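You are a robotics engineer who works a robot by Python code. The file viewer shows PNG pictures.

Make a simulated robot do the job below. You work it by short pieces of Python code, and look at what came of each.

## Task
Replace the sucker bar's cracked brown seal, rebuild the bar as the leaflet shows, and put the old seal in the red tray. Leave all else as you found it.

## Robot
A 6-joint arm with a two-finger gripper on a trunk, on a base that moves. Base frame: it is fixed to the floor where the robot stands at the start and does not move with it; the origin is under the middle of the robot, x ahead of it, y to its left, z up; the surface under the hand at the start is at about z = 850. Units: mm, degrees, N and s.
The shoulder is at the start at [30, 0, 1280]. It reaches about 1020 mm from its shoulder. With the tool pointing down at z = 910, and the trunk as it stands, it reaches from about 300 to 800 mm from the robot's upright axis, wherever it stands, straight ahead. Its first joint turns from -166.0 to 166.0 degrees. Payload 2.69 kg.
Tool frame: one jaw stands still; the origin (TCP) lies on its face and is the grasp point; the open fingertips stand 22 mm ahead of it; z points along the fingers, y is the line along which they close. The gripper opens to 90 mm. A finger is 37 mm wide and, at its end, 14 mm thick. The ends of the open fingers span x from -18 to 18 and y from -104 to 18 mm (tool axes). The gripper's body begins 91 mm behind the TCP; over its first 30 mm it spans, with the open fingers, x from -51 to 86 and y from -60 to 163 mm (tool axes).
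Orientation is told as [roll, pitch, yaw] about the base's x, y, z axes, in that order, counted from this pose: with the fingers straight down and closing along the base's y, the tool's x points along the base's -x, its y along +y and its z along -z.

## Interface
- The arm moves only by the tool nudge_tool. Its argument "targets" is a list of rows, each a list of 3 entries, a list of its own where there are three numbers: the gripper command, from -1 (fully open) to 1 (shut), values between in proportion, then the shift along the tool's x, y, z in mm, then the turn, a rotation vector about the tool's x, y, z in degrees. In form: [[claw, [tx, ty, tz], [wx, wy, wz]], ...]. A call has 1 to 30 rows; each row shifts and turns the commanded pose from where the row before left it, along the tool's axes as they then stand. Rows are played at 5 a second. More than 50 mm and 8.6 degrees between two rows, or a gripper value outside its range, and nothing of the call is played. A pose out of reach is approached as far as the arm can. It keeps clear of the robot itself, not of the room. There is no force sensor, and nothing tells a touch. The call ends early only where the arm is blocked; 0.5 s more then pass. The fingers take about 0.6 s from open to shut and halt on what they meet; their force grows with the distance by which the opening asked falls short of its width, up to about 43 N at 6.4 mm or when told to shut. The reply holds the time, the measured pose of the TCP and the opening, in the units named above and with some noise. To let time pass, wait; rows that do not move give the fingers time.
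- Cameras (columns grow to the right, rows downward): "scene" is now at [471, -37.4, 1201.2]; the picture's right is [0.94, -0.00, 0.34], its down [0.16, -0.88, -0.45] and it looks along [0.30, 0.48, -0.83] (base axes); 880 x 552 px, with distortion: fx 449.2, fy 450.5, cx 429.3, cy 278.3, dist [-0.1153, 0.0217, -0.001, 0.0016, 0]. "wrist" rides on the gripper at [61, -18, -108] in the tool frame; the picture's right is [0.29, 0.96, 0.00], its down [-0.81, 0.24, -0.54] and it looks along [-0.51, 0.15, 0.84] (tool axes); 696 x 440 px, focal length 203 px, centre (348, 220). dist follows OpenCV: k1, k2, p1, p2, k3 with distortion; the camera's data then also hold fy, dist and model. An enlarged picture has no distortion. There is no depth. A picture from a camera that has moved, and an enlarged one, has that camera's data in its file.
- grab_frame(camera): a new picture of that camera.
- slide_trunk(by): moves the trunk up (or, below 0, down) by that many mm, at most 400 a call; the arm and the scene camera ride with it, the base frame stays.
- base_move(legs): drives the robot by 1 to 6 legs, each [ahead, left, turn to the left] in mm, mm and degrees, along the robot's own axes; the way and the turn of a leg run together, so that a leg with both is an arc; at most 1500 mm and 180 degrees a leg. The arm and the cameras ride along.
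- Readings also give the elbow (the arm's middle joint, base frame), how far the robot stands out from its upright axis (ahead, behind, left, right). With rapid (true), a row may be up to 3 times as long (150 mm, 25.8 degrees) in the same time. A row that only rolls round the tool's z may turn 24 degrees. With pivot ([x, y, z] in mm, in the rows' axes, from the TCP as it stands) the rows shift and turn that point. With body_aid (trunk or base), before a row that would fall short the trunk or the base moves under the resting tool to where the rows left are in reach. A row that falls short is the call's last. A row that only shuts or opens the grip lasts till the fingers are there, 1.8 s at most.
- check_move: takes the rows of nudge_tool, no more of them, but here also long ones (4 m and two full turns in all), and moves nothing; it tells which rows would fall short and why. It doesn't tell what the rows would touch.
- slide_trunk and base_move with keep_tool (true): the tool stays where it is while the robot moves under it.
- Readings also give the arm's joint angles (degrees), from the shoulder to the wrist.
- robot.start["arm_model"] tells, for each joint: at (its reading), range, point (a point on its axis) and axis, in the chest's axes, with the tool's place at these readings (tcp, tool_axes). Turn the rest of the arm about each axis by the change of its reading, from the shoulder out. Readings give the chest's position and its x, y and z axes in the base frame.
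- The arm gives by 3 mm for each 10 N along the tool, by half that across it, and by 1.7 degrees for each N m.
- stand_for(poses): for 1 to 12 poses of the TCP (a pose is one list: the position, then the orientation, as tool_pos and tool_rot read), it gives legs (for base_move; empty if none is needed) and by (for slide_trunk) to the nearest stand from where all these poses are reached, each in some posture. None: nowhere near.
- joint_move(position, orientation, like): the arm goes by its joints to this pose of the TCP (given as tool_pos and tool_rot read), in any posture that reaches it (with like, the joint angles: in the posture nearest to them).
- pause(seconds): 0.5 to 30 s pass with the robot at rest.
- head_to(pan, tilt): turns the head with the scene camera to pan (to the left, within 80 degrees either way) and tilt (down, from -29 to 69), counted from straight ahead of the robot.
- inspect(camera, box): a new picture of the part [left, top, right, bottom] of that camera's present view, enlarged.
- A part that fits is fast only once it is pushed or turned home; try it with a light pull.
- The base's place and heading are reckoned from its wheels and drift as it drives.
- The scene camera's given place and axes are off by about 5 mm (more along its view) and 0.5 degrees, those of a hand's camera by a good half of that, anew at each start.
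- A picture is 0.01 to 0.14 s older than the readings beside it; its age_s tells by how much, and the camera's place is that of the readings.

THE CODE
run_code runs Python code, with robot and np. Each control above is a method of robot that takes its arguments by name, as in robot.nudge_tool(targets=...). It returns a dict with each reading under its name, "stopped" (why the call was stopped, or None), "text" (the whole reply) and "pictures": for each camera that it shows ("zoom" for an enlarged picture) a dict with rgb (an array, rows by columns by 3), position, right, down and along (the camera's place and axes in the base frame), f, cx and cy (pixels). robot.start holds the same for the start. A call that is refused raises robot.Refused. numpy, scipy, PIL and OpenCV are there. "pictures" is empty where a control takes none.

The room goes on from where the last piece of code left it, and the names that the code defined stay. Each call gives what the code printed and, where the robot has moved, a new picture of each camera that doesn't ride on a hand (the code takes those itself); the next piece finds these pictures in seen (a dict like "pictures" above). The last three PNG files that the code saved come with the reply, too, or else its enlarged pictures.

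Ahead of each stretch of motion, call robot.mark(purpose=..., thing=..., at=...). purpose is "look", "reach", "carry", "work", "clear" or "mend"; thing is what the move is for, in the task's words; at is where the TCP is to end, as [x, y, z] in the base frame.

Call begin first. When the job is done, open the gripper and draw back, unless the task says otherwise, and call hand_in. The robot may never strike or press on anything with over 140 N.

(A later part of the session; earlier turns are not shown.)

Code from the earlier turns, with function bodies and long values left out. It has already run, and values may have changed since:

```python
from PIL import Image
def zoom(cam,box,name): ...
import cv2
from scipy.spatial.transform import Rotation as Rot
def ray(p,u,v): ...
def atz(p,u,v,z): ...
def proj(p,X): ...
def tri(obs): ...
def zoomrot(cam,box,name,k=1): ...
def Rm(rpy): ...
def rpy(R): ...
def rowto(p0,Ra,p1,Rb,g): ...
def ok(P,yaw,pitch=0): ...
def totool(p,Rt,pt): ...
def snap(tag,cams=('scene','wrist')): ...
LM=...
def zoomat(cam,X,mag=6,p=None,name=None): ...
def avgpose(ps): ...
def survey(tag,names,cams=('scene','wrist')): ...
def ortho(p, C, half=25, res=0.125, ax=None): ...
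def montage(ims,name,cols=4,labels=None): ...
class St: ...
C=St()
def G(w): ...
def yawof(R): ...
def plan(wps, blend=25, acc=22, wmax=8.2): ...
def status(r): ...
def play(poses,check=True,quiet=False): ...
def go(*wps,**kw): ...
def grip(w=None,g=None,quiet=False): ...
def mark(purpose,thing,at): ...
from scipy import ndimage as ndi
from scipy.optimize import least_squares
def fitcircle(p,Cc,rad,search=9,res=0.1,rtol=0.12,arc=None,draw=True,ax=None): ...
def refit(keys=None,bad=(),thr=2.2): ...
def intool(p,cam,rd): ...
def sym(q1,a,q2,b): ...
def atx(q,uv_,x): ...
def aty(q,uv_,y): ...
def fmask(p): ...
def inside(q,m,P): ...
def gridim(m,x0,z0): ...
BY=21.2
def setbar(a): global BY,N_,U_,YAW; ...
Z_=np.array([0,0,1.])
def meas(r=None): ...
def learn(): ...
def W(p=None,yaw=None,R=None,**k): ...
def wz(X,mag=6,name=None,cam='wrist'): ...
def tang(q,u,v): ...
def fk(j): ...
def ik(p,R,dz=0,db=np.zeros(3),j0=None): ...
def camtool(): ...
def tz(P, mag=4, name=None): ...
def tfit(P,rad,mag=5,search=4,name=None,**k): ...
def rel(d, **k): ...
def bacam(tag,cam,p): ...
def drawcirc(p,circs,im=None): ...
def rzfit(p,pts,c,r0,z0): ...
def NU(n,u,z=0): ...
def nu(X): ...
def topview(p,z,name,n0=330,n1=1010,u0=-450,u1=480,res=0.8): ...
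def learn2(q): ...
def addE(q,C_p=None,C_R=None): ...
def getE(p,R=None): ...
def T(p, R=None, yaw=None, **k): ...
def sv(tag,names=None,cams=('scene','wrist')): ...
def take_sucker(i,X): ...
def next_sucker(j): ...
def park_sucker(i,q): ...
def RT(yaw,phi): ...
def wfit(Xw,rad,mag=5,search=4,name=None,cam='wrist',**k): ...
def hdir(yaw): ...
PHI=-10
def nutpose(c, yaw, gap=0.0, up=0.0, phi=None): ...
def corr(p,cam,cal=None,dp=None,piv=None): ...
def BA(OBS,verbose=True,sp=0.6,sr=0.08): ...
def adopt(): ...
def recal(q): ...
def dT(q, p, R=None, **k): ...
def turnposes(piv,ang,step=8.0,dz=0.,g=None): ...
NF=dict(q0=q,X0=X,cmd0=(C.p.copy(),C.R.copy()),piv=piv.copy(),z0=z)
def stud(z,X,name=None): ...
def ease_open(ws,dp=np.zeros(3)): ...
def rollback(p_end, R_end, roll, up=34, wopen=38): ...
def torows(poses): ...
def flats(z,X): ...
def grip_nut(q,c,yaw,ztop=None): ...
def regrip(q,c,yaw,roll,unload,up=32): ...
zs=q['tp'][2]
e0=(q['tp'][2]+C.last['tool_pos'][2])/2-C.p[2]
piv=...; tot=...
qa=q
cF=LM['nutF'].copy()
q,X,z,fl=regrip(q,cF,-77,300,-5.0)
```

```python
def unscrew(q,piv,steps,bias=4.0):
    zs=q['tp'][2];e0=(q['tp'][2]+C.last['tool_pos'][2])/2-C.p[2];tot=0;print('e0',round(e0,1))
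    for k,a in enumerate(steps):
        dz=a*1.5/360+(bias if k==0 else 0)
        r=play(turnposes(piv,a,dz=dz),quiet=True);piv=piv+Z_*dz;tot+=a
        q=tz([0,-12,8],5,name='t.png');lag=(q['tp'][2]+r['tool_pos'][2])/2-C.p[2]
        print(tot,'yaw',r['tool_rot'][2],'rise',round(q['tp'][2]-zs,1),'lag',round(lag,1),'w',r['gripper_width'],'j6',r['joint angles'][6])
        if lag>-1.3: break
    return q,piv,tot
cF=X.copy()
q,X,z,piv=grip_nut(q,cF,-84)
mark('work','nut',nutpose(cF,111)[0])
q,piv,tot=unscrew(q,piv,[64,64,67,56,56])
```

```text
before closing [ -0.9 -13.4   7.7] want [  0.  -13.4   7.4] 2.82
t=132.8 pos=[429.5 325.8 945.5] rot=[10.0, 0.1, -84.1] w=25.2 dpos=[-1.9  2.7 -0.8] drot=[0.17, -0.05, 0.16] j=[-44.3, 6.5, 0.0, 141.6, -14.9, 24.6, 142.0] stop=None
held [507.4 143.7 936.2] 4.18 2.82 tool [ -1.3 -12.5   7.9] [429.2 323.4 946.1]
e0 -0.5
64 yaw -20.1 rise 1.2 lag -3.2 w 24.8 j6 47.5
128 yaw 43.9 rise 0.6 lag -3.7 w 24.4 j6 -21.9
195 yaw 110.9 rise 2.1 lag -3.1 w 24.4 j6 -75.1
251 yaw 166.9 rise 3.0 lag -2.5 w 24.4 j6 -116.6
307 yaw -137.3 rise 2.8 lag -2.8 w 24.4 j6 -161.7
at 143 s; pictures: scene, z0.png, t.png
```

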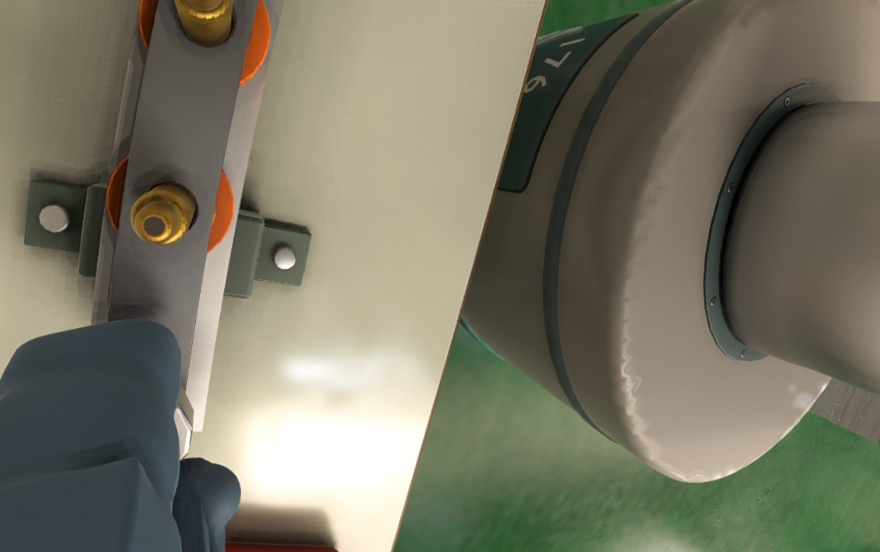

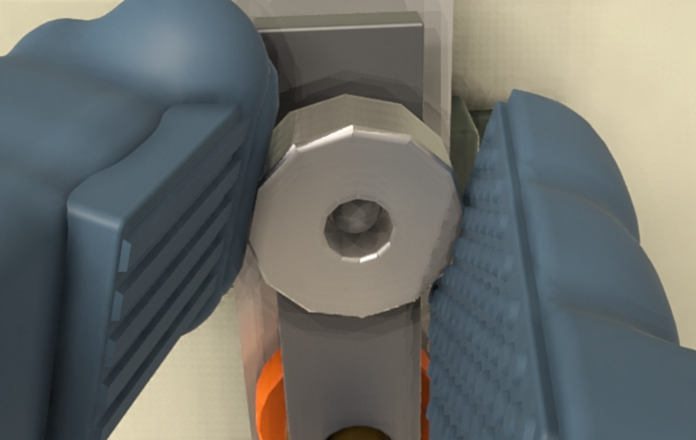

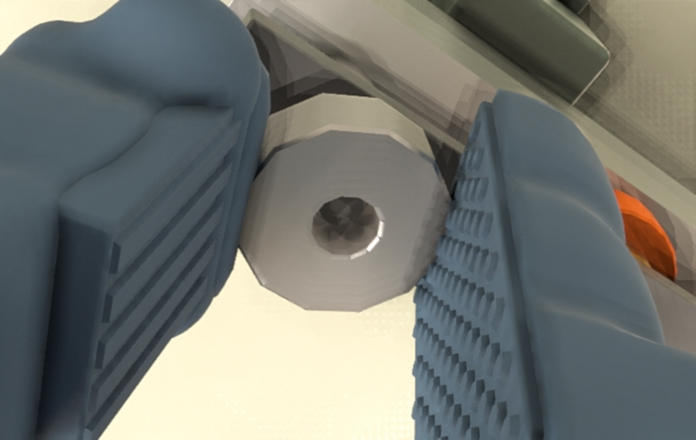

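```python
def edge_u(z,n,u,zz,half=3,wid=6):
    im=ortho(z,NU(n,u,zz),(half,wid),0.05,ax=(U_,N_)).astype(float).mean(0).sum(1)
    g=np.abs(ndi.gaussian_filter1d(im,2,order=1));k=g[4:-4].argmax()+4
    return u-half+k*0.05
def nut_h(z,X,sgn=1):
    c=nu(X);ue=edge_u(z,c[0],c[1]+sgn*20,918.3)
    v=X-z['position'];sl=(v@U_)/v[2]
    return X[2]+((ue-sgn*20)-c[1])/sl
for nm,zz,XX in[('start',NF['z0'],NF['X0']),('after 3',z,X)]: print(nm,nut_h(zz,XX))
cF=LM['nutF'].copy();cF[2]=937.4
q,X,z,fl=regrip(q,cF,-80,303,-3.0)
print('after 4',nut_h(z,X))
```

```text
start 931.4198879768351
after 3 940.7415672205722
t=147.7 pos=[437.2 322.4 964.8] rot=[10.1, 0.1, -80.3] w=38.2 dpos=[-1.  -0.9  0.2] drot=[-0.0, 0.02, -0.19] j=[-43.0, 4.2, 0.0, 140.2, -12.0, 27.5, 134.0] stop=None
[508.2 144.9 937.4] 4.2 2.8 tool err [ 1.6  0.1 -0.1]
flats 20.0
stud depth 3.95 r 2.45 sc 1.50 side 0.12
after 4 942.6747610696375
at 148 s; pictures: scene, z0.png, stud.png
```

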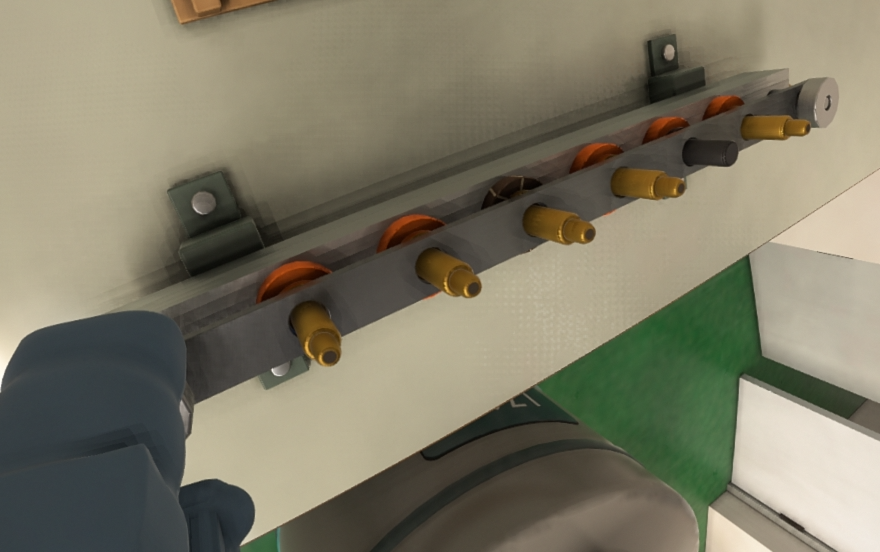

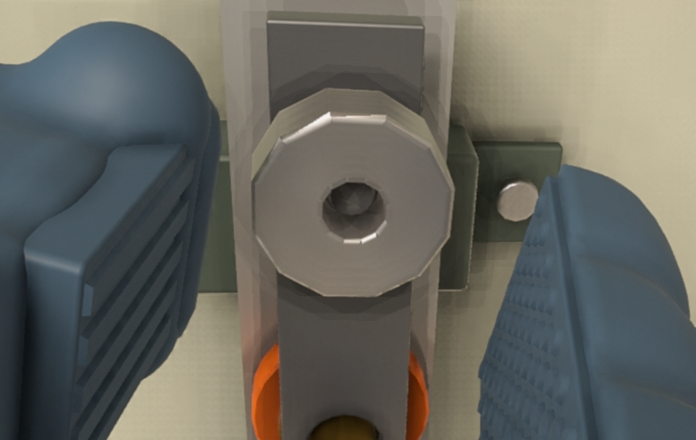

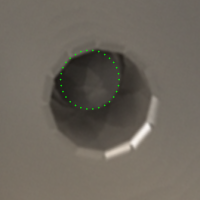

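```python
cF=X.copy();cF[2]=937.6
q,X,z,piv=grip_nut(q,cF,-100)
mark('work','nut',nutpose(cF,111)[0])
q,piv,tot=unscrew(q,piv,[72,72,67,56,56])
```

```text
before closing [ -1.1 -13.3   7.1] want [  0.  -13.4   7.4] 2.82
t=150.3 pos=[430.2 321.5 946.3] rot=[10.1, -0.3, -99.6] w=25.1 dpos=[-1.6  1.4 -0.7] drot=[-0.35, -0.02, 0.28] j=[-45.5, 7.3, 0.0, 140.3, -18.3, 28.0, 161.3] stop=None
held [507.1 144.7 937.6] 4.2 2.82 tool [ -1.3 -12.6   7.7] [428.9 321.3 947.4]
e0 -0.1
72 yaw -27.7 rise -0.5 lag -3.6 w 24.7 j6 58.3
144 yaw 44.2 rise 1.3 lag -3.2 w 24.4 j6 -21.9
211 yaw 110.9 rise 2.0 lag -2.5 w 24.4 j6 -75.0
267 yaw 167.2 rise 4.7 lag 0.2 w 24.4 j6 -116.9
at 159 s; pictures: scene, z0.png, t.png
```

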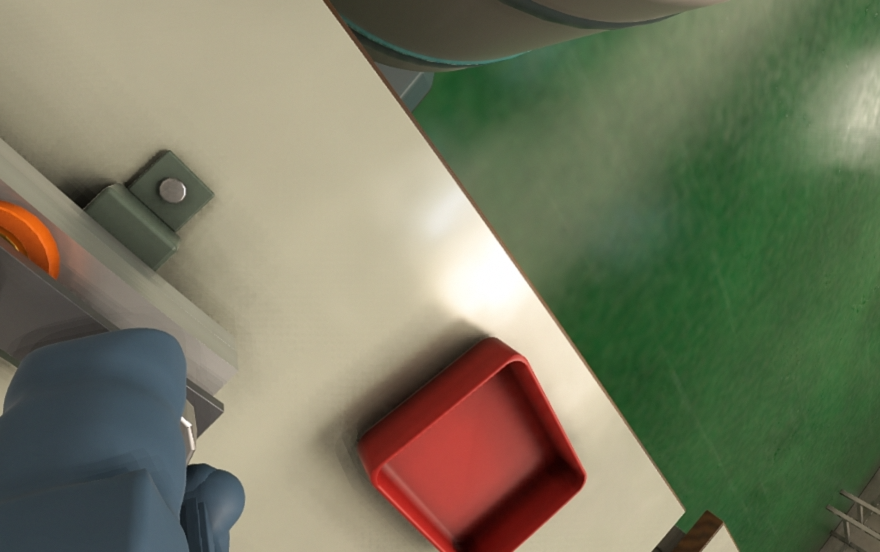

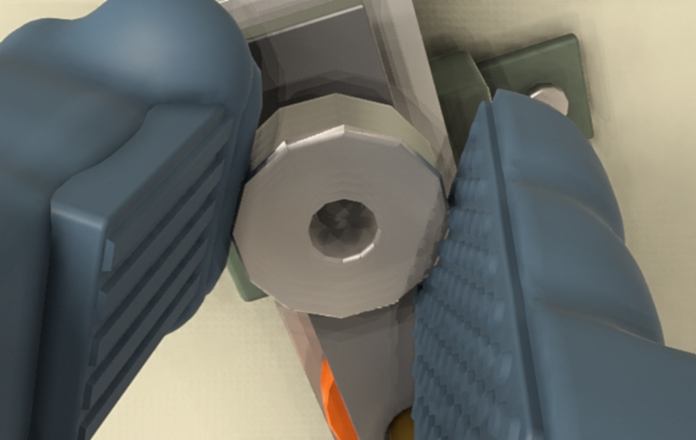

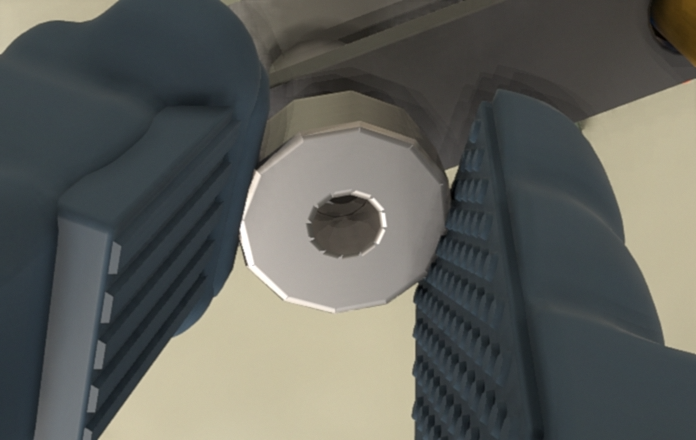

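```python
NF['qfree']=q;NF['cmdfree']=(C.p.copy(),C.R.copy())
def inhand(vz,rad=4.2,c=(0,-12.6),mag=5,name=None,search=4,rtol=.08):
    # a level circle that rides in the hand: returns its centre in the tool frame, taking its depth vz as known
    q=tz([c[0],c[1],vz],mag,name);R=q['tR']
    a=R.T@np.array([1.,0,0]);b=R.T@np.array([0,1.,0])
    X,rr,o,sc=fitcircle(q,np.array([c[0],c[1],vz]),rad,search=search,ax=(a,b),rtol=rtol)
    return X,rr,sc,q
v,rr,sc,q=inhand(7.7);print(v,rr,sc);addE(q)
NP={'F':NU(570,250,864.6)}
Rp=RT(BY+180,PHI);pp=NP['F']-Rp@v
mark('carry','nut',pp)
go(dict(p=C.p+Z_*16,v=8,b=4))
v,rr,sc,q=inhand(7.7,name='z0.png');print(v,rr,sc)
NF['lifted']=q;NF['v']=v
pp=NP['F']-Rp@v
go(dT(q,q['tp']*.35+pp*.65+Z_*45,RT(BY+170,PHI),b=30),dT(q,pp+Z_*14,Rp,b=8),dT(q,pp+Z_*5,v=7))
v,rr,sc,q=inhand(7.7,name='z1.png');print(v,rr,sc,nu(q['tp']+q['tR']@v));addE(q)
```

```text
[ -0.8 -12.5   7.7] 4.553009167630779 2.777364305194181
t=159.7 pos=[418.  310.2 968.9] rot=[10.0, -0.1, 167.3] w=24.4 dpos=[-1.5  0.5  0.8] drot=[0.06, 0.14, 0.18] j=[-43.4, 9.2, 0.0, 132.6, -7.5, 46.7, -118.1] stop=None
[ -0.8 -12.5   7.7] 4.566341289094147 2.709809322124962
t=161.7 pos=[443.  433.1 877.7] rot=[10.1, -0.1, -158.7] w=24.4 dpos=[-0.3 -0.3 -1.6] drot=[-0.17, 0.26, -0.11] j=[-54.4, 29.0, 0.0, 119.9, -13.8, 37.4, -135.1] stop=None
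[ -0.7 -12.6   7.7] 4.503524036532414 2.6235206479365556 [570.4 250.4 870. ]
at 162 s; pictures: scene, z0.png, z1.png
```

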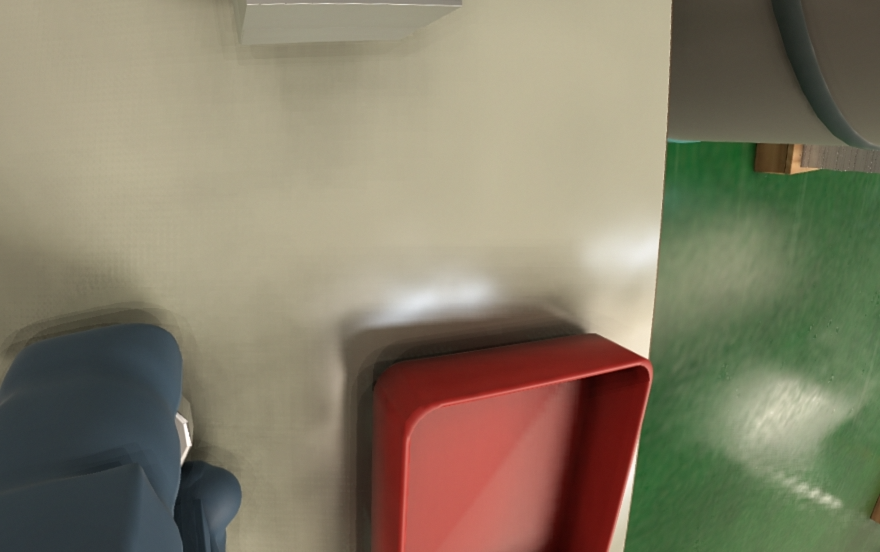

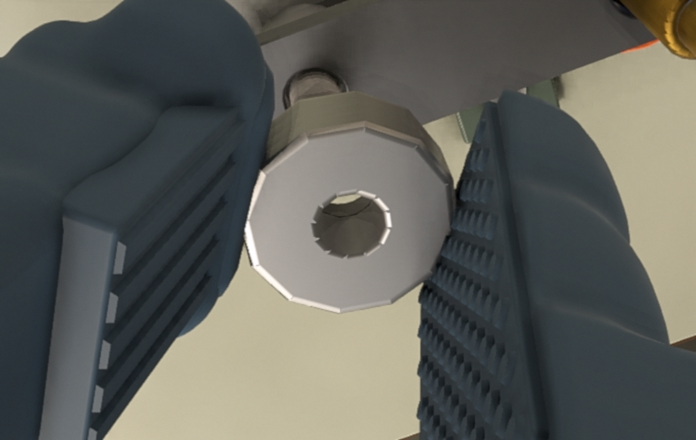

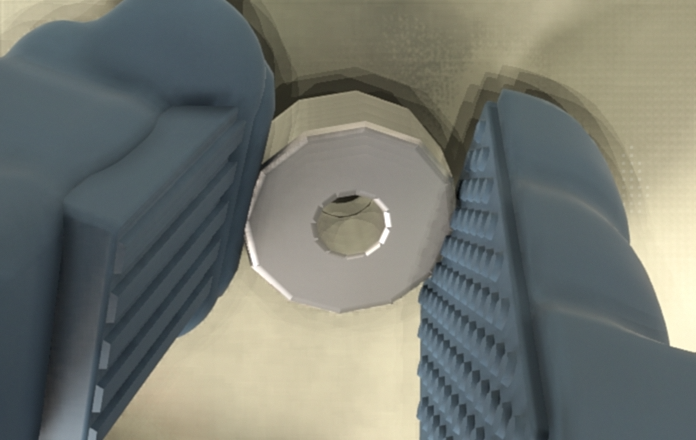

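```python
go(dict(p=C.p-Z_*5.9,v=4))
mark('clear','nut',q['tp']+Z_*60)
ease_open([21,25,28,33])
X,rr,sc,q,o,z=wfit(NP['F'],4.2,mag=5,search=4,name='z1.png',rtol=.08);print('parked',nu(X),rr,sc,q['tR'].T@(X-q['tp']),q['tp']-C.p)
NP['F']=X.copy()
def chain(*fs):
    # plan several stretches one after the other without moving
    sv_=(C.p,C.R,C.g);ps=[]
    try:
        for f in fs:
            ps+=f();C.p,C.R,C.g=ps[-1]
    finally: C.p,C.R,C.g=sv_
    return ps
def rolltravel(p_end,roll,step=22.,vmax=45,g=None):
    n=int(np.ceil(max(abs(roll)/step,np.linalg.norm(p_end-C.p)/vmax)))
    return [(C.p+(p_end-C.p)*k/n,C.R@Rot.from_euler('z',roll*k/n,degrees=True).as_matrix(),C.g if g is None else C.g+(g-C.g)*k/n) for k in range(1,n+1)]
cN=LM['nutN'].copy();cN[2]=932.1
ph,Rh=nutpose(cN,-124,gap=4,up=19);w_=T(ph,R=Rh)
h=hdir(BY+180)
mark('reach','nut',nutpose(cN,-124)[0])
ps=chain(lambda:plan([dict(p=C.p+h*3+Z_*4,v=8,b=2),dict(p=C.p+h*6+Z_*30,b=10),dict(p=C.p+h*25+Z_*112,R=RT(BY+172,0),w=38)])[:-1],
         lambda:rolltravel(w_['p']+Z_*35+U_*8,305),
         lambda:plan([dict(p=w_['p'],R=w_['R'],v=20)]))
print(len(ps))
try: r=play(ps)
except robot.Refused as e: print('refused',e)
```

```text
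t=162.2 pos=[441.6 431.8 877.3] rot=[10.1, 0.0, -158.7] w=24.4 dpos=[-1.7 -1.6  3.9] drot=[-0.13, 0.16, -0.11] j=[-54.6, 29.4, 0.0, 120.0, -14.0, 37.0, -134.7] stop=None
parked [569.  253.5 864.6] 4.567475503453294 2.567723126622623 [ -1.8 -14.3   6.6] [-1.9  1.   0.3]
21
refused row 5 steps farther than a row can; nothing moved
at 164 s; pictures: scene, z1.png
```

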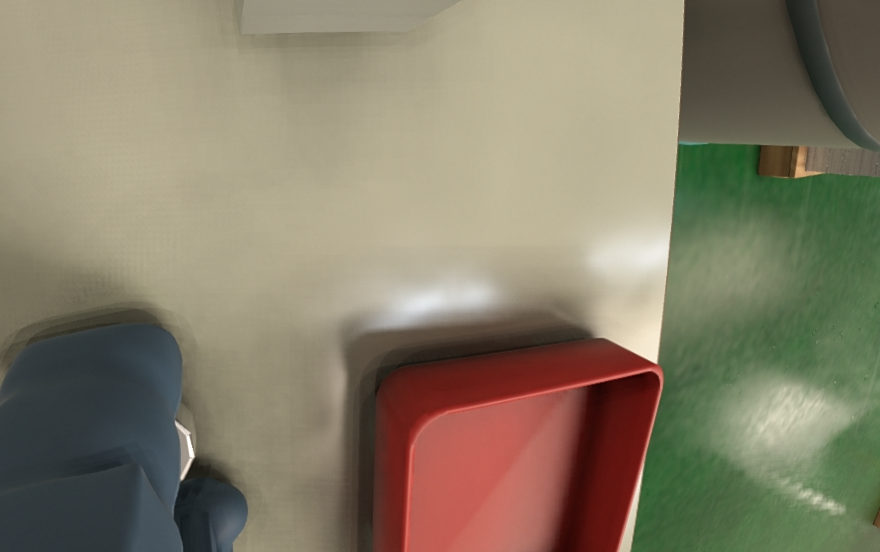

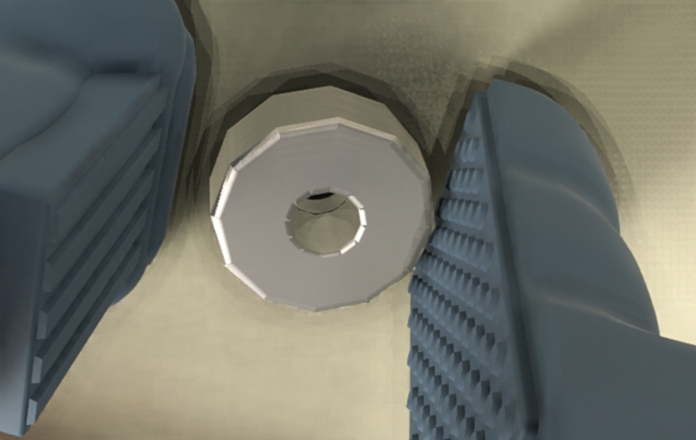

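```python
for rw in torows(ps)[:7]: print(np.round(rw[1],1),np.round(rw[2],1))
def polyfit(p,Xc,ax=None,half=19):
    # best 12-gon on the far-side silhouette, in the level plane through Xc: centre, apothem, angle
    res=.1;im=ortho(p,Xc,half,res,ax).astype(float);f=ndi.gaussian_filter(im,(1,1,0));c0=half/res
    a,b=ax if ax is not None else (np.array([1.,0,0]),np.array([0,1.,0]))
    v=p['position']-Xc;th=np.radians(np.arange(0,360,2.));th=th[np.cos(th-np.arctan2(v@b,v@a))<0.15]
    best=(0,)
    for an in np.arange(0,30,2.):
        for ap in np.arange(12.2,15.01,.05):
            rr=ap/np.cos(((th-np.radians(an)+np.radians(15))%np.radians(30))-np.radians(15))
            s=[np.stack([ndi.map_coordinates(f[...,c],[c0-(rr+d)/res*np.sin(th),c0+(rr+d)/res*np.cos(th)],order=1) for c in range(3)],-1) for d in(-.12,.12)]
            sc=np.sqrt(np.linalg.norm(s[1]-s[0],axis=1)).mean()
            if sc>best[0]:best=(round(sc,2),round(ap,2),an)
    return best
print('start',polyfit(NF['z0'],NF['X0']),'cam height',NF['z0']['position'][2]-NF['X0'][2])
print('parked',polyfit(z,X),'cam height',z['position'][2]-X[2],'tp',q['tp'])
ql=NF['lifted'];Rl=ql['tR'];print('held',polyfit(ql,NF['v'],(Rl.T@np.array([1.,0,0]),Rl.T@np.array([0,1.,0]))))
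zz=wz(NP['F']-Z_*7,6,'a.png',cam='scene')
```

```text
[ 0.   4.7 -6.8] [0. 0. 0.]
[  0.1   7.  -22.3] [ 0.1 -0.   0.1]
[  0.2  15.4 -36.8] [ 4.7 -0.4  3.6]
[  0.6   9.8 -29.7] [ 3.7 -0.3  2.9]
[-0.2 31.  -0.8] [ 0.   0.  21.8]
[11.4 28.8 -0.8] [ 0.   0.  21.8]
[21.2 22.5 -0.8] [ 0.   0.  21.8]
start (np.float64(5.66), np.float64(13.3), np.float64(6.0)) cam height 108.06296296639209
parked (np.float64(5.33), np.float64(12.8), np.float64(16.0)) cam height 107.1389992990488 tp [441.4 434.5 873.7]
held (np.float64(6.44), np.float64(12.55), np.float64(10.0))
at 164 s; pictures: a.png
```

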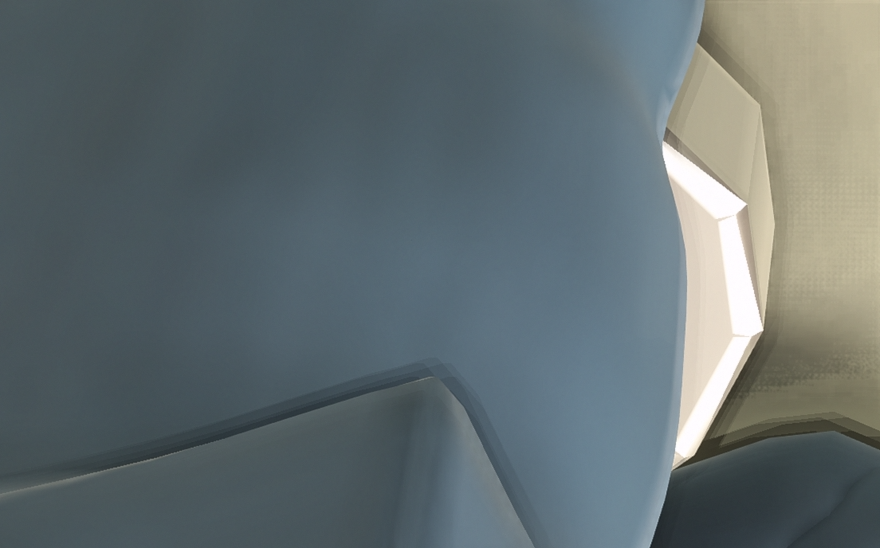

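```python
axl=(Rl.T@np.array([1.,0,0]),Rl.T@np.array([0,1.,0]))
ims=[ortho(NF['z0'],NF['X0'],20,.1),ortho(ql,NF['v'],20,.1,axl),ortho(z,X,20,.1)]
ims=[np.ascontiguousarray(i) for i in ims]
for i in ims: cv2.circle(i,(200,200),138,(0,255,0),1);cv2.circle(i,(200,200),42,(0,255,0),1)
montage(ims,'m1.png',3,['start','held','parked'])
```

```text
at 164 s; pictures: m1.png
```

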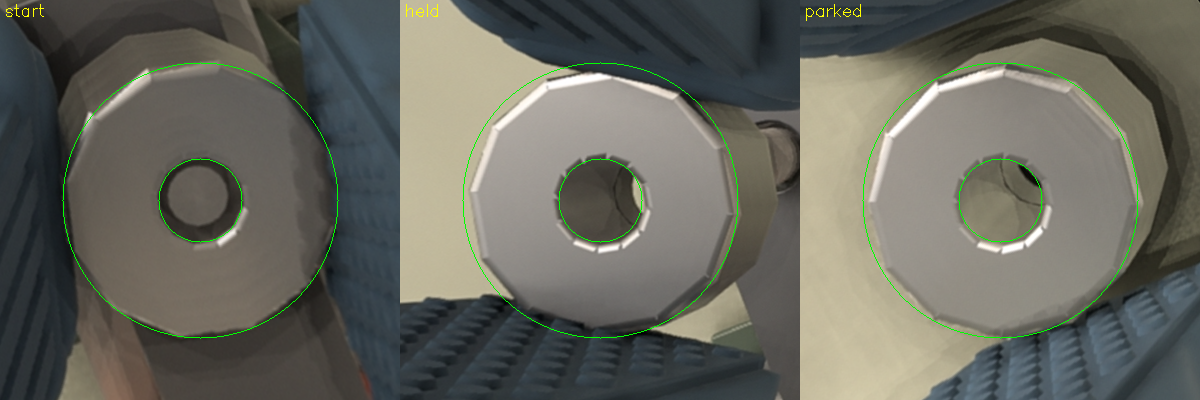

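```python
def projN(p,P):
    X=P-p['position'];d=X@p['along'];return np.c_[p['cx']+p['f']*(X@p['right'])/d,p['cy']+p['f']*(X@p['down'])/d]
def edgefit(p,model,x0,sig,wins=(8,5,3,2,2),name=None,mask=None,gmin=1.5):
    # model(x) -> points (n,3), tangents (n,3); sig: prior spread of each parameter
    im=ndi.gaussian_filter(p['rgb'].astype(float),(1,1,0));H,Wd=im.shape[:2];x=np.array(x0,float);x0=x.copy();sig=np.array(sig,float)
    for w in wins:
        P,Tn=model(x);a=projN(p,P);t=projN(p,P+Tn*0.1)-a;t/=np.linalg.norm(t,axis=1)[:,None];n=np.c_[-t[:,1],t[:,0]]
        s=np.arange(-w-1,w+1.01,.25);xy=a[:,None]+s[None,:,None]*n[:,None]
        v=np.stack([ndi.map_coordinates(im[...,c],[xy[...,1],xy[...,0]],order=1,mode='nearest') for c in range(3)],-1)
        g=np.linalg.norm(v[:,4:]-v[:,:-4],axis=-1);ss=s[2:-2];k=(g*np.exp(-(ss/(1.5*w))**2)).argmax(1);gi=g[np.arange(len(k)),k]
        ok=(gi>gmin)&(k>0)&(k<len(ss)-1)&(a[:,0]>3)&(a[:,0]<Wd-3)&(a[:,1]>3)&(a[:,1]<H-3)
        if mask is not None: ok&=~mask[np.clip(a[:,1].astype(int),0,H-1),np.clip(a[:,0].astype(int),0,Wd-1)]
        e=a+ss[k][:,None]*n;wt=np.sqrt(np.clip(gi,0,10)/10)*ok
        f=lambda y:np.r_[wt*((projN(p,model(y)[0])-e)*n).sum(1)/1.5,(y-x0)/sig]
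        sol=least_squares(f,x,loss='cauchy',f_scale=0.8);x=sol.x
    rs=np.abs(sol.fun[:len(wt)][ok])*1.5
    if name:
        o=cv2.resize(p['rgb'],None,fx=1.5,fy=1.5,interpolation=cv2.INTER_CUBIC)
        for (u,v_),k_ in zip(projN(p,model(x)[0]),ok): cv2.circle(o,(int((u+.5)*1.5),int((v_+.5)*1.5)),1,(0,255,0) if k_ else (255,0,0),-1)
        Image.fromarray(o).save(name)
    return x,float(np.median(rs)),int(ok.sum())
def ring(rad,z,n=60,poly=0,ang=0.,arc=(0,360)):
    th=np.radians(np.linspace(arc[0],arc[1],n,endpoint=False)+1.3)
    if poly:
        d=((th-np.radians(ang)+np.pi/poly)%(2*np.pi/poly))-np.pi/poly;rr=rad/np.cos(d);tt=th-d
    else: rr=rad+0*th;tt=th
    return np.c_[rr*np.cos(th),rr*np.sin(th),z+0*th],np.c_[-np.sin(tt),np.cos(tt),0*th]
def place(parts,c,R):
    return np.vstack([a for a,b in parts])@R.T+c,np.vstack([b for a,b in parts])@R.T
# tool-frame models: +z points down the part
ND=[12.5,13.35,4.1,0.9,10.0]
def nutmodel(x,D=None):
    D=ND if D is None else D
    R=Rot.from_rotvec([x[3],x[4],0],degrees=True).as_matrix()
    return place([ring(D[0],0,72,12,x[5]),ring(D[1],D[3],72,12,x[5]),ring(D[2],D[3]*.6,36,12,x[5]),ring(D[1],D[4],30,12,x[5],(-60,50))],x[:3],R)
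def totoolw(z,q):
    o=dict(z);pos,M=camtool();o['position']=pos;o['right'],o['down'],o['along']=M.T;return o
qp=totoolw(z,q)
x,e,n=edgefit(qp,lambda y:nutmodel(y[:6],list(y[6:])),[-1.8,-14.3,6.6,10,0,5]+ND,[2,2,.01,.01,.01,15,.3,.3,.3,.3,1],wins=(5,4,3,2,2,2),name='a.png',mask=ndi.binary_dilation(fmask(qp),iterations=4));print(np.round(x,2).tolist(),e,n)
for zz,tx in[(12,10),(12,0)]:
    x2,e,n=edgefit(ql,nutmodel,[-0.8-(zz-7.7)*.53,-12.3,zz,tx,0,x[5]+(-6)],[3,3,4,8,5,15],wins=(6,5,4,3,2,2),name='b.png',mask=ndi.binary_dilation(fmask(ql),iterations=4));print(np.round(x2,2).tolist(),e,n)
```

```text
[-1.64, -13.87, 6.6, 10.0, 0.0, 6.79, 13.06, 13.37, 4.19, 0.67, 9.89] 0.28536372371265606 191
[-1.12, -12.21, 8.26, 8.66, -0.46, 6.3] 0.5427016332032089 158
[-1.37, -12.13, 8.83, 8.07, -0.57, 6.24] 0.5755198661833856 163
at 164 s; pictures: a.png, b.png
```

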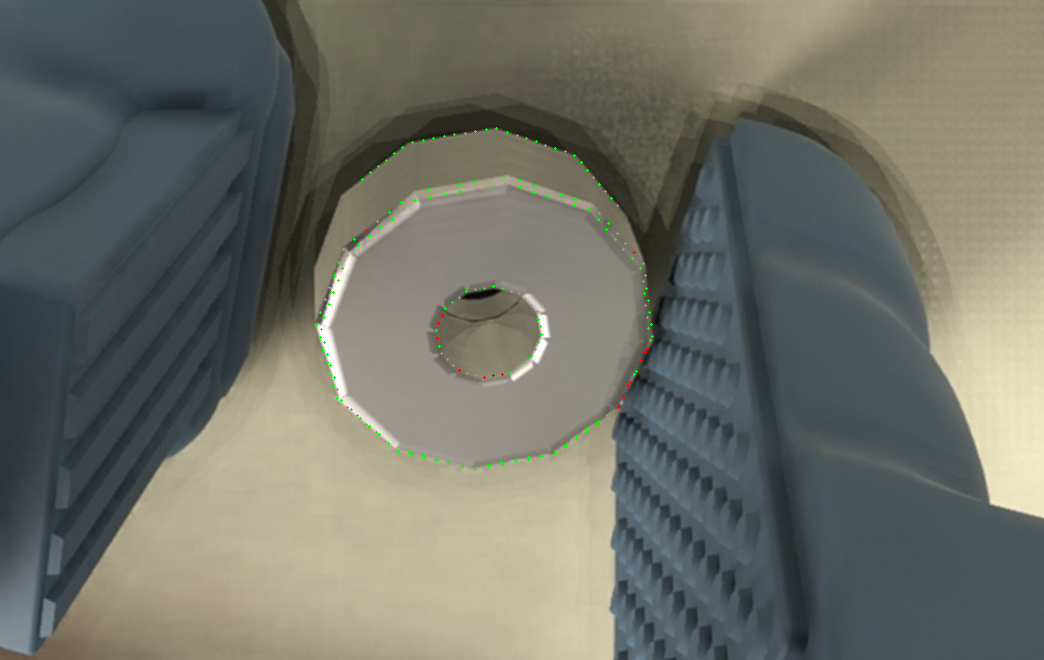

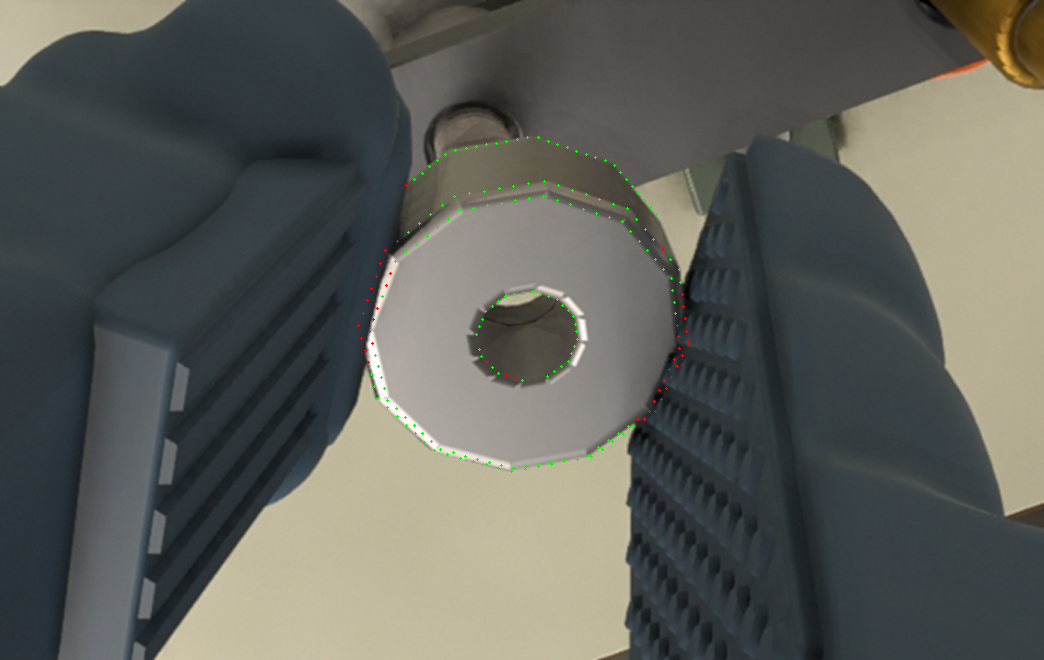

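```python
ND=[12.7,13.37,4.19,0.7,9.9]
h=hdir(BY+180)
ph,Rh=nutpose(cN,-124,gap=4,up=19)
mark('reach','nut',nutpose(cN,-124)[0])
wps=[dict(p=C.p+h*3+Z_*4,v=8,b=2),dict(p=C.p+h*5+Z_*30,b=10),T(NU(566,215,990),R=RT(160,0),w=38,b=35),T(NU(555,60,1005),R=RT(60,0)),T(NU(540,-100,1005),R=RT(-40,-3)),T(ph+Z_*32+U_*6,R=RT(-116,-9),b=20),T(ph,R=Rh,v=15)]
ps=plan(wps);print(len(ps));r=play(ps)
X,rr,sc,q,o,z=wfit(cN,4.2,mag=5,search=6,name='z0.png',rtol=.08);print(nu(X),round(rr,2),round(sc,2),'tool err',q['tp']-ph);addE(q)
fl=flats(z,X);print('flats',fl);o=stud(z,X)
```

```text
43
t=174.4 pos=[563.5 -12.4 963.7] rot=[10.2, 0.1, -123.8] w=37.9 dpos=[0.5 1.6 3.1] drot=[-0.05, -0.1, 0.28] j=[13.4, 10.7, 0.0, 131.8, -7.5, 28.1, 117.1] stop=None
[ 506.7 -206.8  932.1] 4.26 2.83 tool err [ 0.8 -0.4  2.7]
flats 6.0
stud depth 1.08 r 3.00 sc 2.45 side 0.01
at 174 s; pictures: scene, z0.png
```

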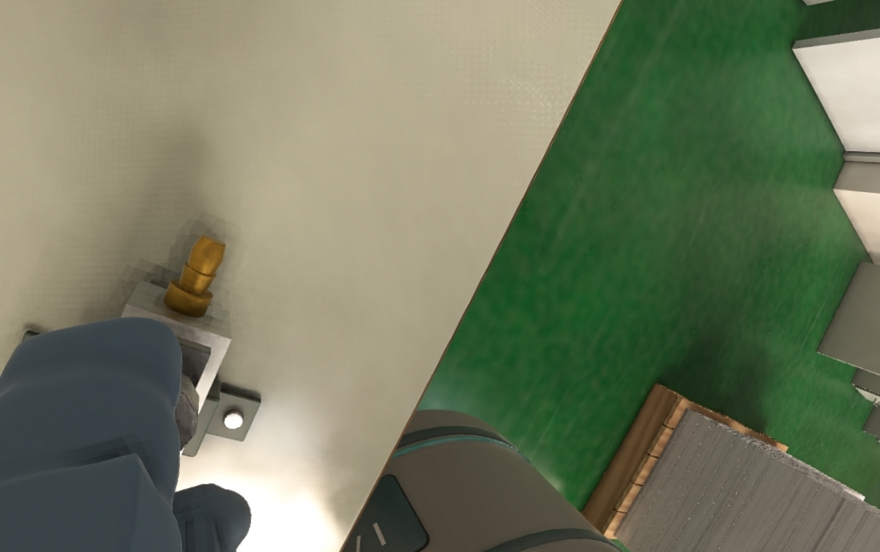

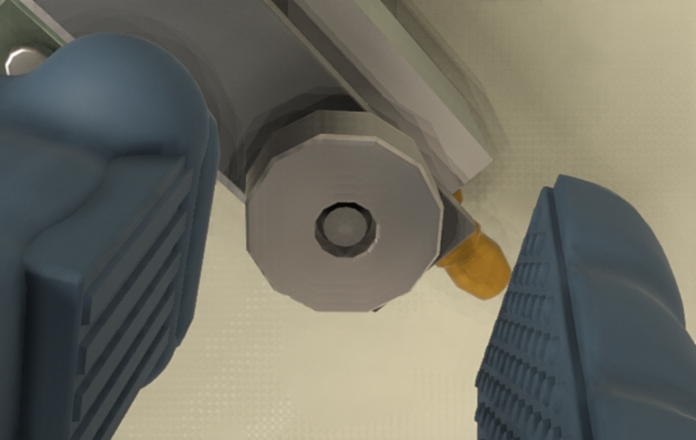

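```python
cN=X.copy()
q,X,z,piv=grip_nut(q,cN,-114)
mark('work','nut',nutpose(cN,172)[0])
ps=turnposes(piv,286,dz=1.2);print(robot.check_move(targets=torows(turnposes(piv,290,step=20)))['text'])
r=play(ps)
q=tz([0,-12,8],3,name='t.png');totN=286
```

```text
before closing [  0.7 -14.1   7.7] want [ -0.  -13.4   7.4] 2.8
t=176.5 pos=[557.6  -9.9 942.3] rot=[9.9, 0.0, -114.2] w=26.8 dpos=[0.3 0.1 3.4] drot=[0.04, -0.13, 0.05] j=[14.2, 12.7, 0.0, 133.8, -4.3, 23.7, 104.1] stop=None
held [ 506.6 -206.2  932.1] 4.25 2.82 tool [  0.7 -13.    7.5] [557.2  -9.8 941.7]
every row is in reach
t=184.7 pos=[544.8 -17.1 943.5] rot=[9.5, -0.2, 171.8] w=26.8 dpos=[-0.  -1.2  3.4] drot=[0.31, 0.07, 0.05] j=[10.8, 15.4, 0.0, 129.3, -16.2, 36.0, -169.1] stop=None
at 185 s; pictures: scene, z0.png, t.png
```

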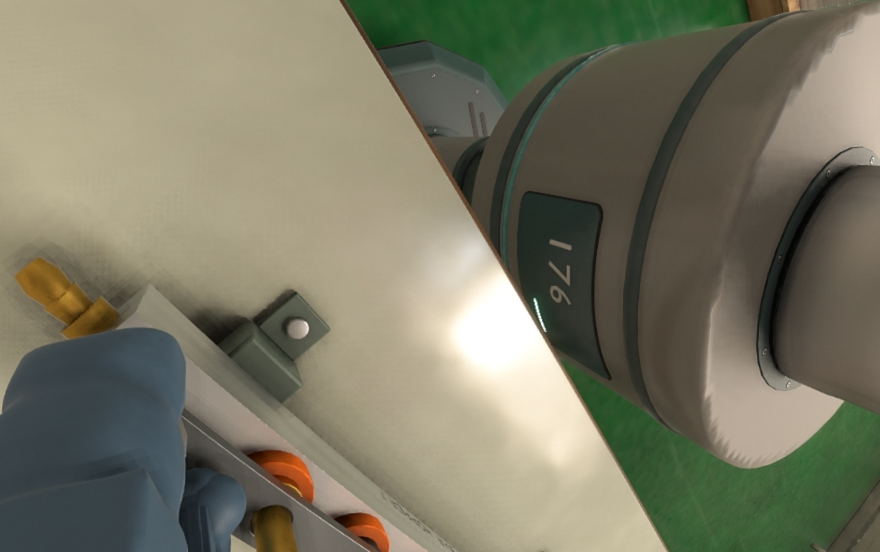

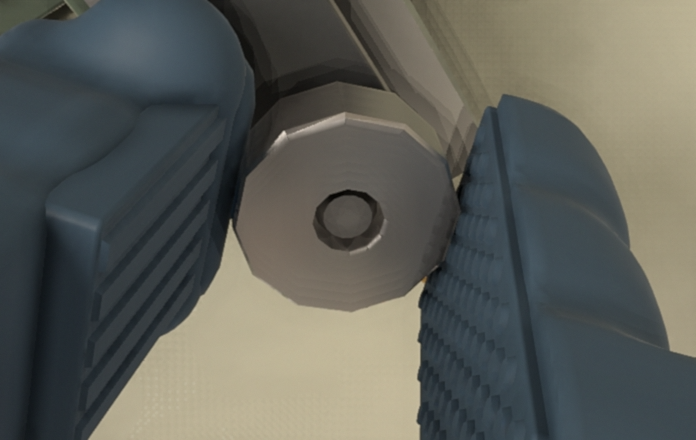

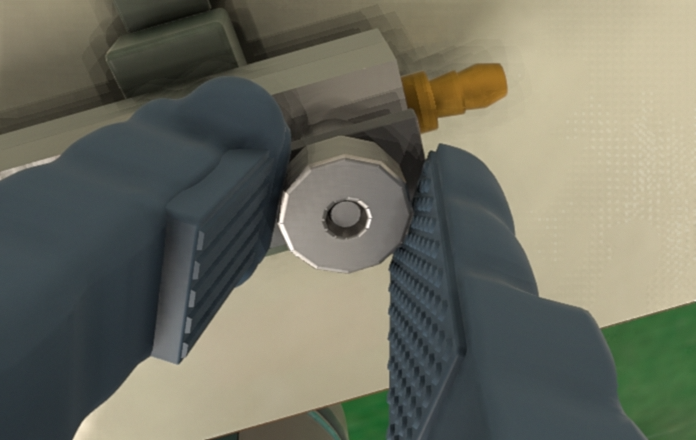

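```python
def regrip(q,c,yaw,roll,unload=0.,up=31,wopen=36):
    mark('clear','nut',q['tp']+Z_*up)
    play([(C.p+Z_*unload,C.R,G(w)) for w in(22,27,31)],check=False,quiet=True)
    ph,Rh=nutpose(c,yaw,gap=4,up=20);w_=T(ph,R=Rh)
    mark('reach','nut',nutpose(c,yaw)[0])
    play(rollback(w_['p'],w_['R'],roll,up=up,wopen=wopen),quiet=True)
    X,rr,sc,q,o,z=wfit(c,4.2,mag=5,search=5,name='h.png',rtol=.05);addE(q)
    fl=flats(z,X);print('hover',nu(X),round(rr,2),round(sc,2),'tool err',q['tp']-ph,'flats',fl);stud(z,X)
    assert sc>2.3 and np.linalg.norm((X-c)[:2])<4
    return q,X,z,fl
def yaw_for(fl,lo):
    # smallest yaw from lo on that puts the fixed jaw on a flat
    return lo+((fl-90-lo)%30)
for k in (2,3):
    cN=LM['nutN'].copy();cN[2]=932.1+totN*1.55/360
    q,X,z,fl=regrip(q,cN,-126,298)
    y0=yaw_for(fl,-131)
    if y0>-118: y0=-126
    q,X,z,piv=grip_nut(q,X,y0)
    mark('work','nut',nutpose(cN,171)[0])
    r=play(turnposes(piv,171-y0,dz=1.3));totN+=171-y0
    q=tz([0,-12,8],4,name='t.png');print('total',totN)
```

```text
hover [ 506.2 -207.   933.3] 4.25 2.81 tool err [-2.  -1.5 -1. ] flats 23.0
stud depth 2.41 r 3.13 sc 1.81 side 0.01
before closing [  0.2 -14.6   5.5] want [ -0.  -13.4   7.4] 2.81
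t=192.9 pos=[556.9 -11.1 941.3] rot=[10.1, -0.2, -126.8] w=25.8 dpos=[-0.5 -0.6  0.2] drot=[-0.33, 0.1, 0.34] j=[12.7, 12.9, 0.0, 133.5, -10.7, 24.8, 123.8] stop=None
held [ 507.4 -206.7  933.3] 4.27 2.74 tool [ -0.6 -12.4   6.3] [557.2 -10.7 941.7]
t=201.2 pos=[547.1 -14.3 941.8] rot=[9.8, 0.2, 171.0] w=25.3 dpos=[ 0.1  1.1 -0.6] drot=[0.17, -0.11, 0.14] j=[10.4, 15.3, 0.0, 129.3, -16.9, 35.9, -167.3] stop=None
total 584.0
hover [ 506.8 -206.5  934.6] 4.26 2.82 tool err [ 1.4 -0.2 -0.4] flats 14.0
stud depth 3.15 r 2.22 sc 1.36 side -1.36
before closing [  0.6 -13.6   6. ] want [  0.  -13.4   7.4] 2.82
t=208.7 pos=[556.7 -11.4 942.1] rot=[10.7, 0.4, -126.1] w=27.0 dpos=[ 0.4 -0.7 -0.3] drot=[-0.22, -0.43, -0.0] j=[13.2, 12.2, 0.0, 134.2, -9.7, 23.8, 121.8] stop=None
held [ 506.6 -206.8  934.6] 4.24 2.77 tool [  0.5 -12.9   6.2] [556.2 -12.2 943.2]
t=217.1 pos=[545.5 -14.4 943. ] rot=[10.2, 0.7, 170.6] w=27.0 dpos=[ 0.6  0.4 -0.7] drot=[-0.04, -0.38, -0.3] j=[10.2, 14.8, 0.0, 129.7, -17.5, 35.9, -166.3] stop=None
total 881.0
at 217 s; pictures: scene, h.png, z0.png, t.png
```

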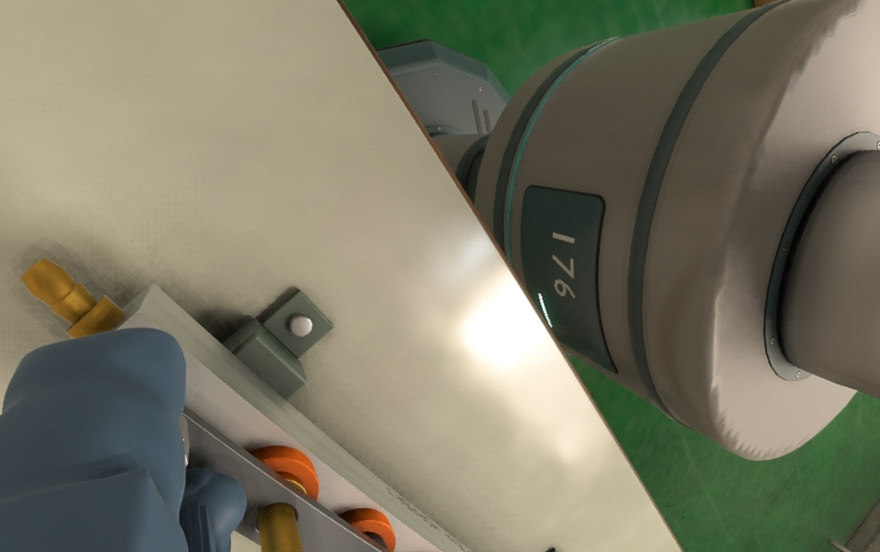

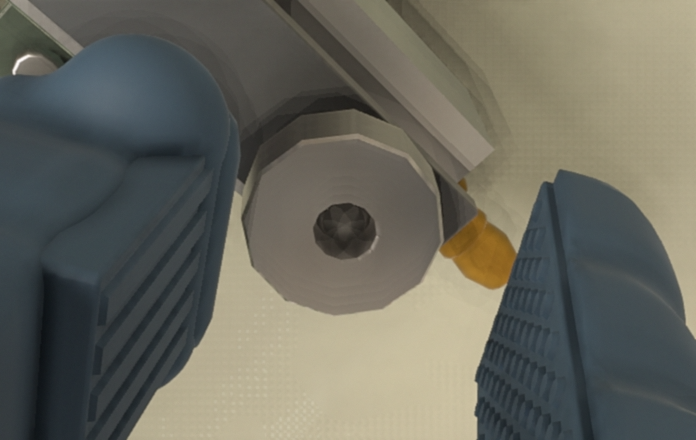

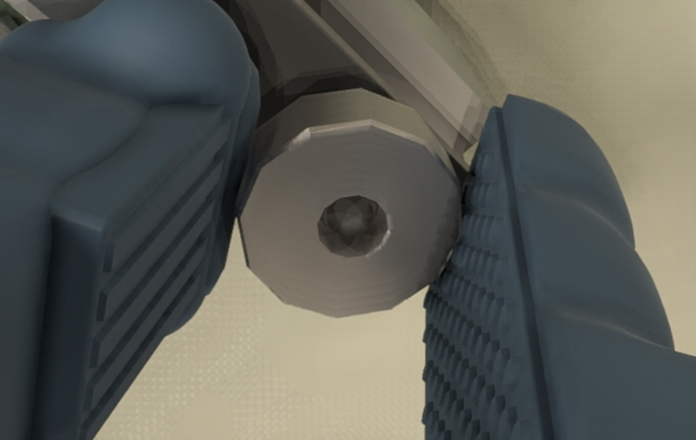

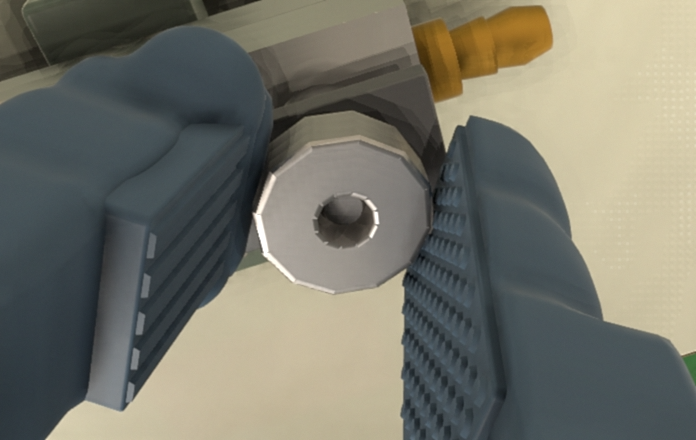

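```python
for k in (4,5):
    cN=LM['nutN'].copy();cN[2]=932.1+totN*1.55/360
    q,X,z,fl=regrip(q,cN,-126,298)
    y0=yaw_for(fl,-131)
    if y0>-120: y0=-128
    q,X,z,piv=grip_nut(q,X,y0)
    mark('work','nut',nutpose(cN,171)[0])
    if k==4:
        r=play(turnposes(piv,171-y0,dz=1.3));totN+=171-y0
        q=tz([0,-12,8],4,name='t.png');print('total',totN)
e0=(q['tp'][2]+C.last['tool_pos'][2])/2-C.p[2];zs=q['tp'][2];print('e0',e0)
a1=171-y0-80
ps=chain(lambda:turnposes(piv,a1,dz=1.0),lambda:turnposes(piv,80,dz=3.5))
r=play(ps);totN+=171-y0
q=tz([0,-12,8],5,name='t.png');print('total',totN,'rise',q['tp'][2]-zs,'lag',(q['tp'][2]+r['tool_pos'][2])/2-C.p[2])
```

```text
hover [ 506.3 -206.   935.9] 4.21 2.81 tool err [-1.4  0.9 -2.3] flats 7.0
stud depth 3.34 r 2.73 sc 1.50 side 0.03
before closing [ -0.4 -13.4   9. ] want [ -0.  -13.4   7.4] 2.8
t=225.0 pos=[555.4 -11.  945.3] rot=[10.1, -0.3, -127.9] w=25.4 dpos=[-2.5  0.9 -0.5] drot=[-0.31, 0.34, 0.28] j=[12.7, 12.3, 0.0, 133.3, -10.6, 25.6, 124.7] stop=None
held [ 506.4 -207.1  935.9] 4.23 2.73 tool [  0.5 -12.5   8. ] [555.5 -12.5 945.9]
t=233.3 pos=[547.  -13.5 946.3] rot=[10.2, 0.1, 170.9] w=25.0 dpos=[-0.4  1.9 -0.8] drot=[-0.01, 0.06, 0.08] j=[10.1, 15.0, 0.0, 129.0, -17.1, 37.1, -166.8] stop=None
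total 1180.0
hover [ 506.7 -205.8  937.2] 4.2 2.75 tool err [ 0.8  0.5 -2.2] flats 29.0
stud depth 4.08 r 2.25 sc 1.43 side -0.48
before closing [ -0.2 -13.6   9.5] want [ -0.  -13.4   7.4] 2.79
t=240.3 pos=[557.8  -9.5 948.4] rot=[10.7, 0.1, -120.8] w=26.3 dpos=[0.8 0.7 0.8] drot=[-0.33, -0.6, 0.27] j=[13.4, 11.5, 0.0, 134.1, -7.6, 24.2, 114.6] stop=None
held [ 506.6 -206.   937.2] 4.24 2.76 tool [ -0.1 -13.    9.2] [556.4  -9.9 948.6]
e0 0.8845162820290398
t=248.5 pos=[545.7 -15.4 952.9] rot=[10.1, -0.2, 171.0] w=26.3 dpos=[0.  0.2 0.8] drot=[-0.04, 0.28, 0.07] j=[10.1, 14.3, 0.0, 128.7, -16.8, 38.1, -167.5] stop=None
total 1472.0 rise 5.388870600453515 lag 1.3289515822557405
at 249 s; pictures: scene, h.png, z0.png, t.png
```

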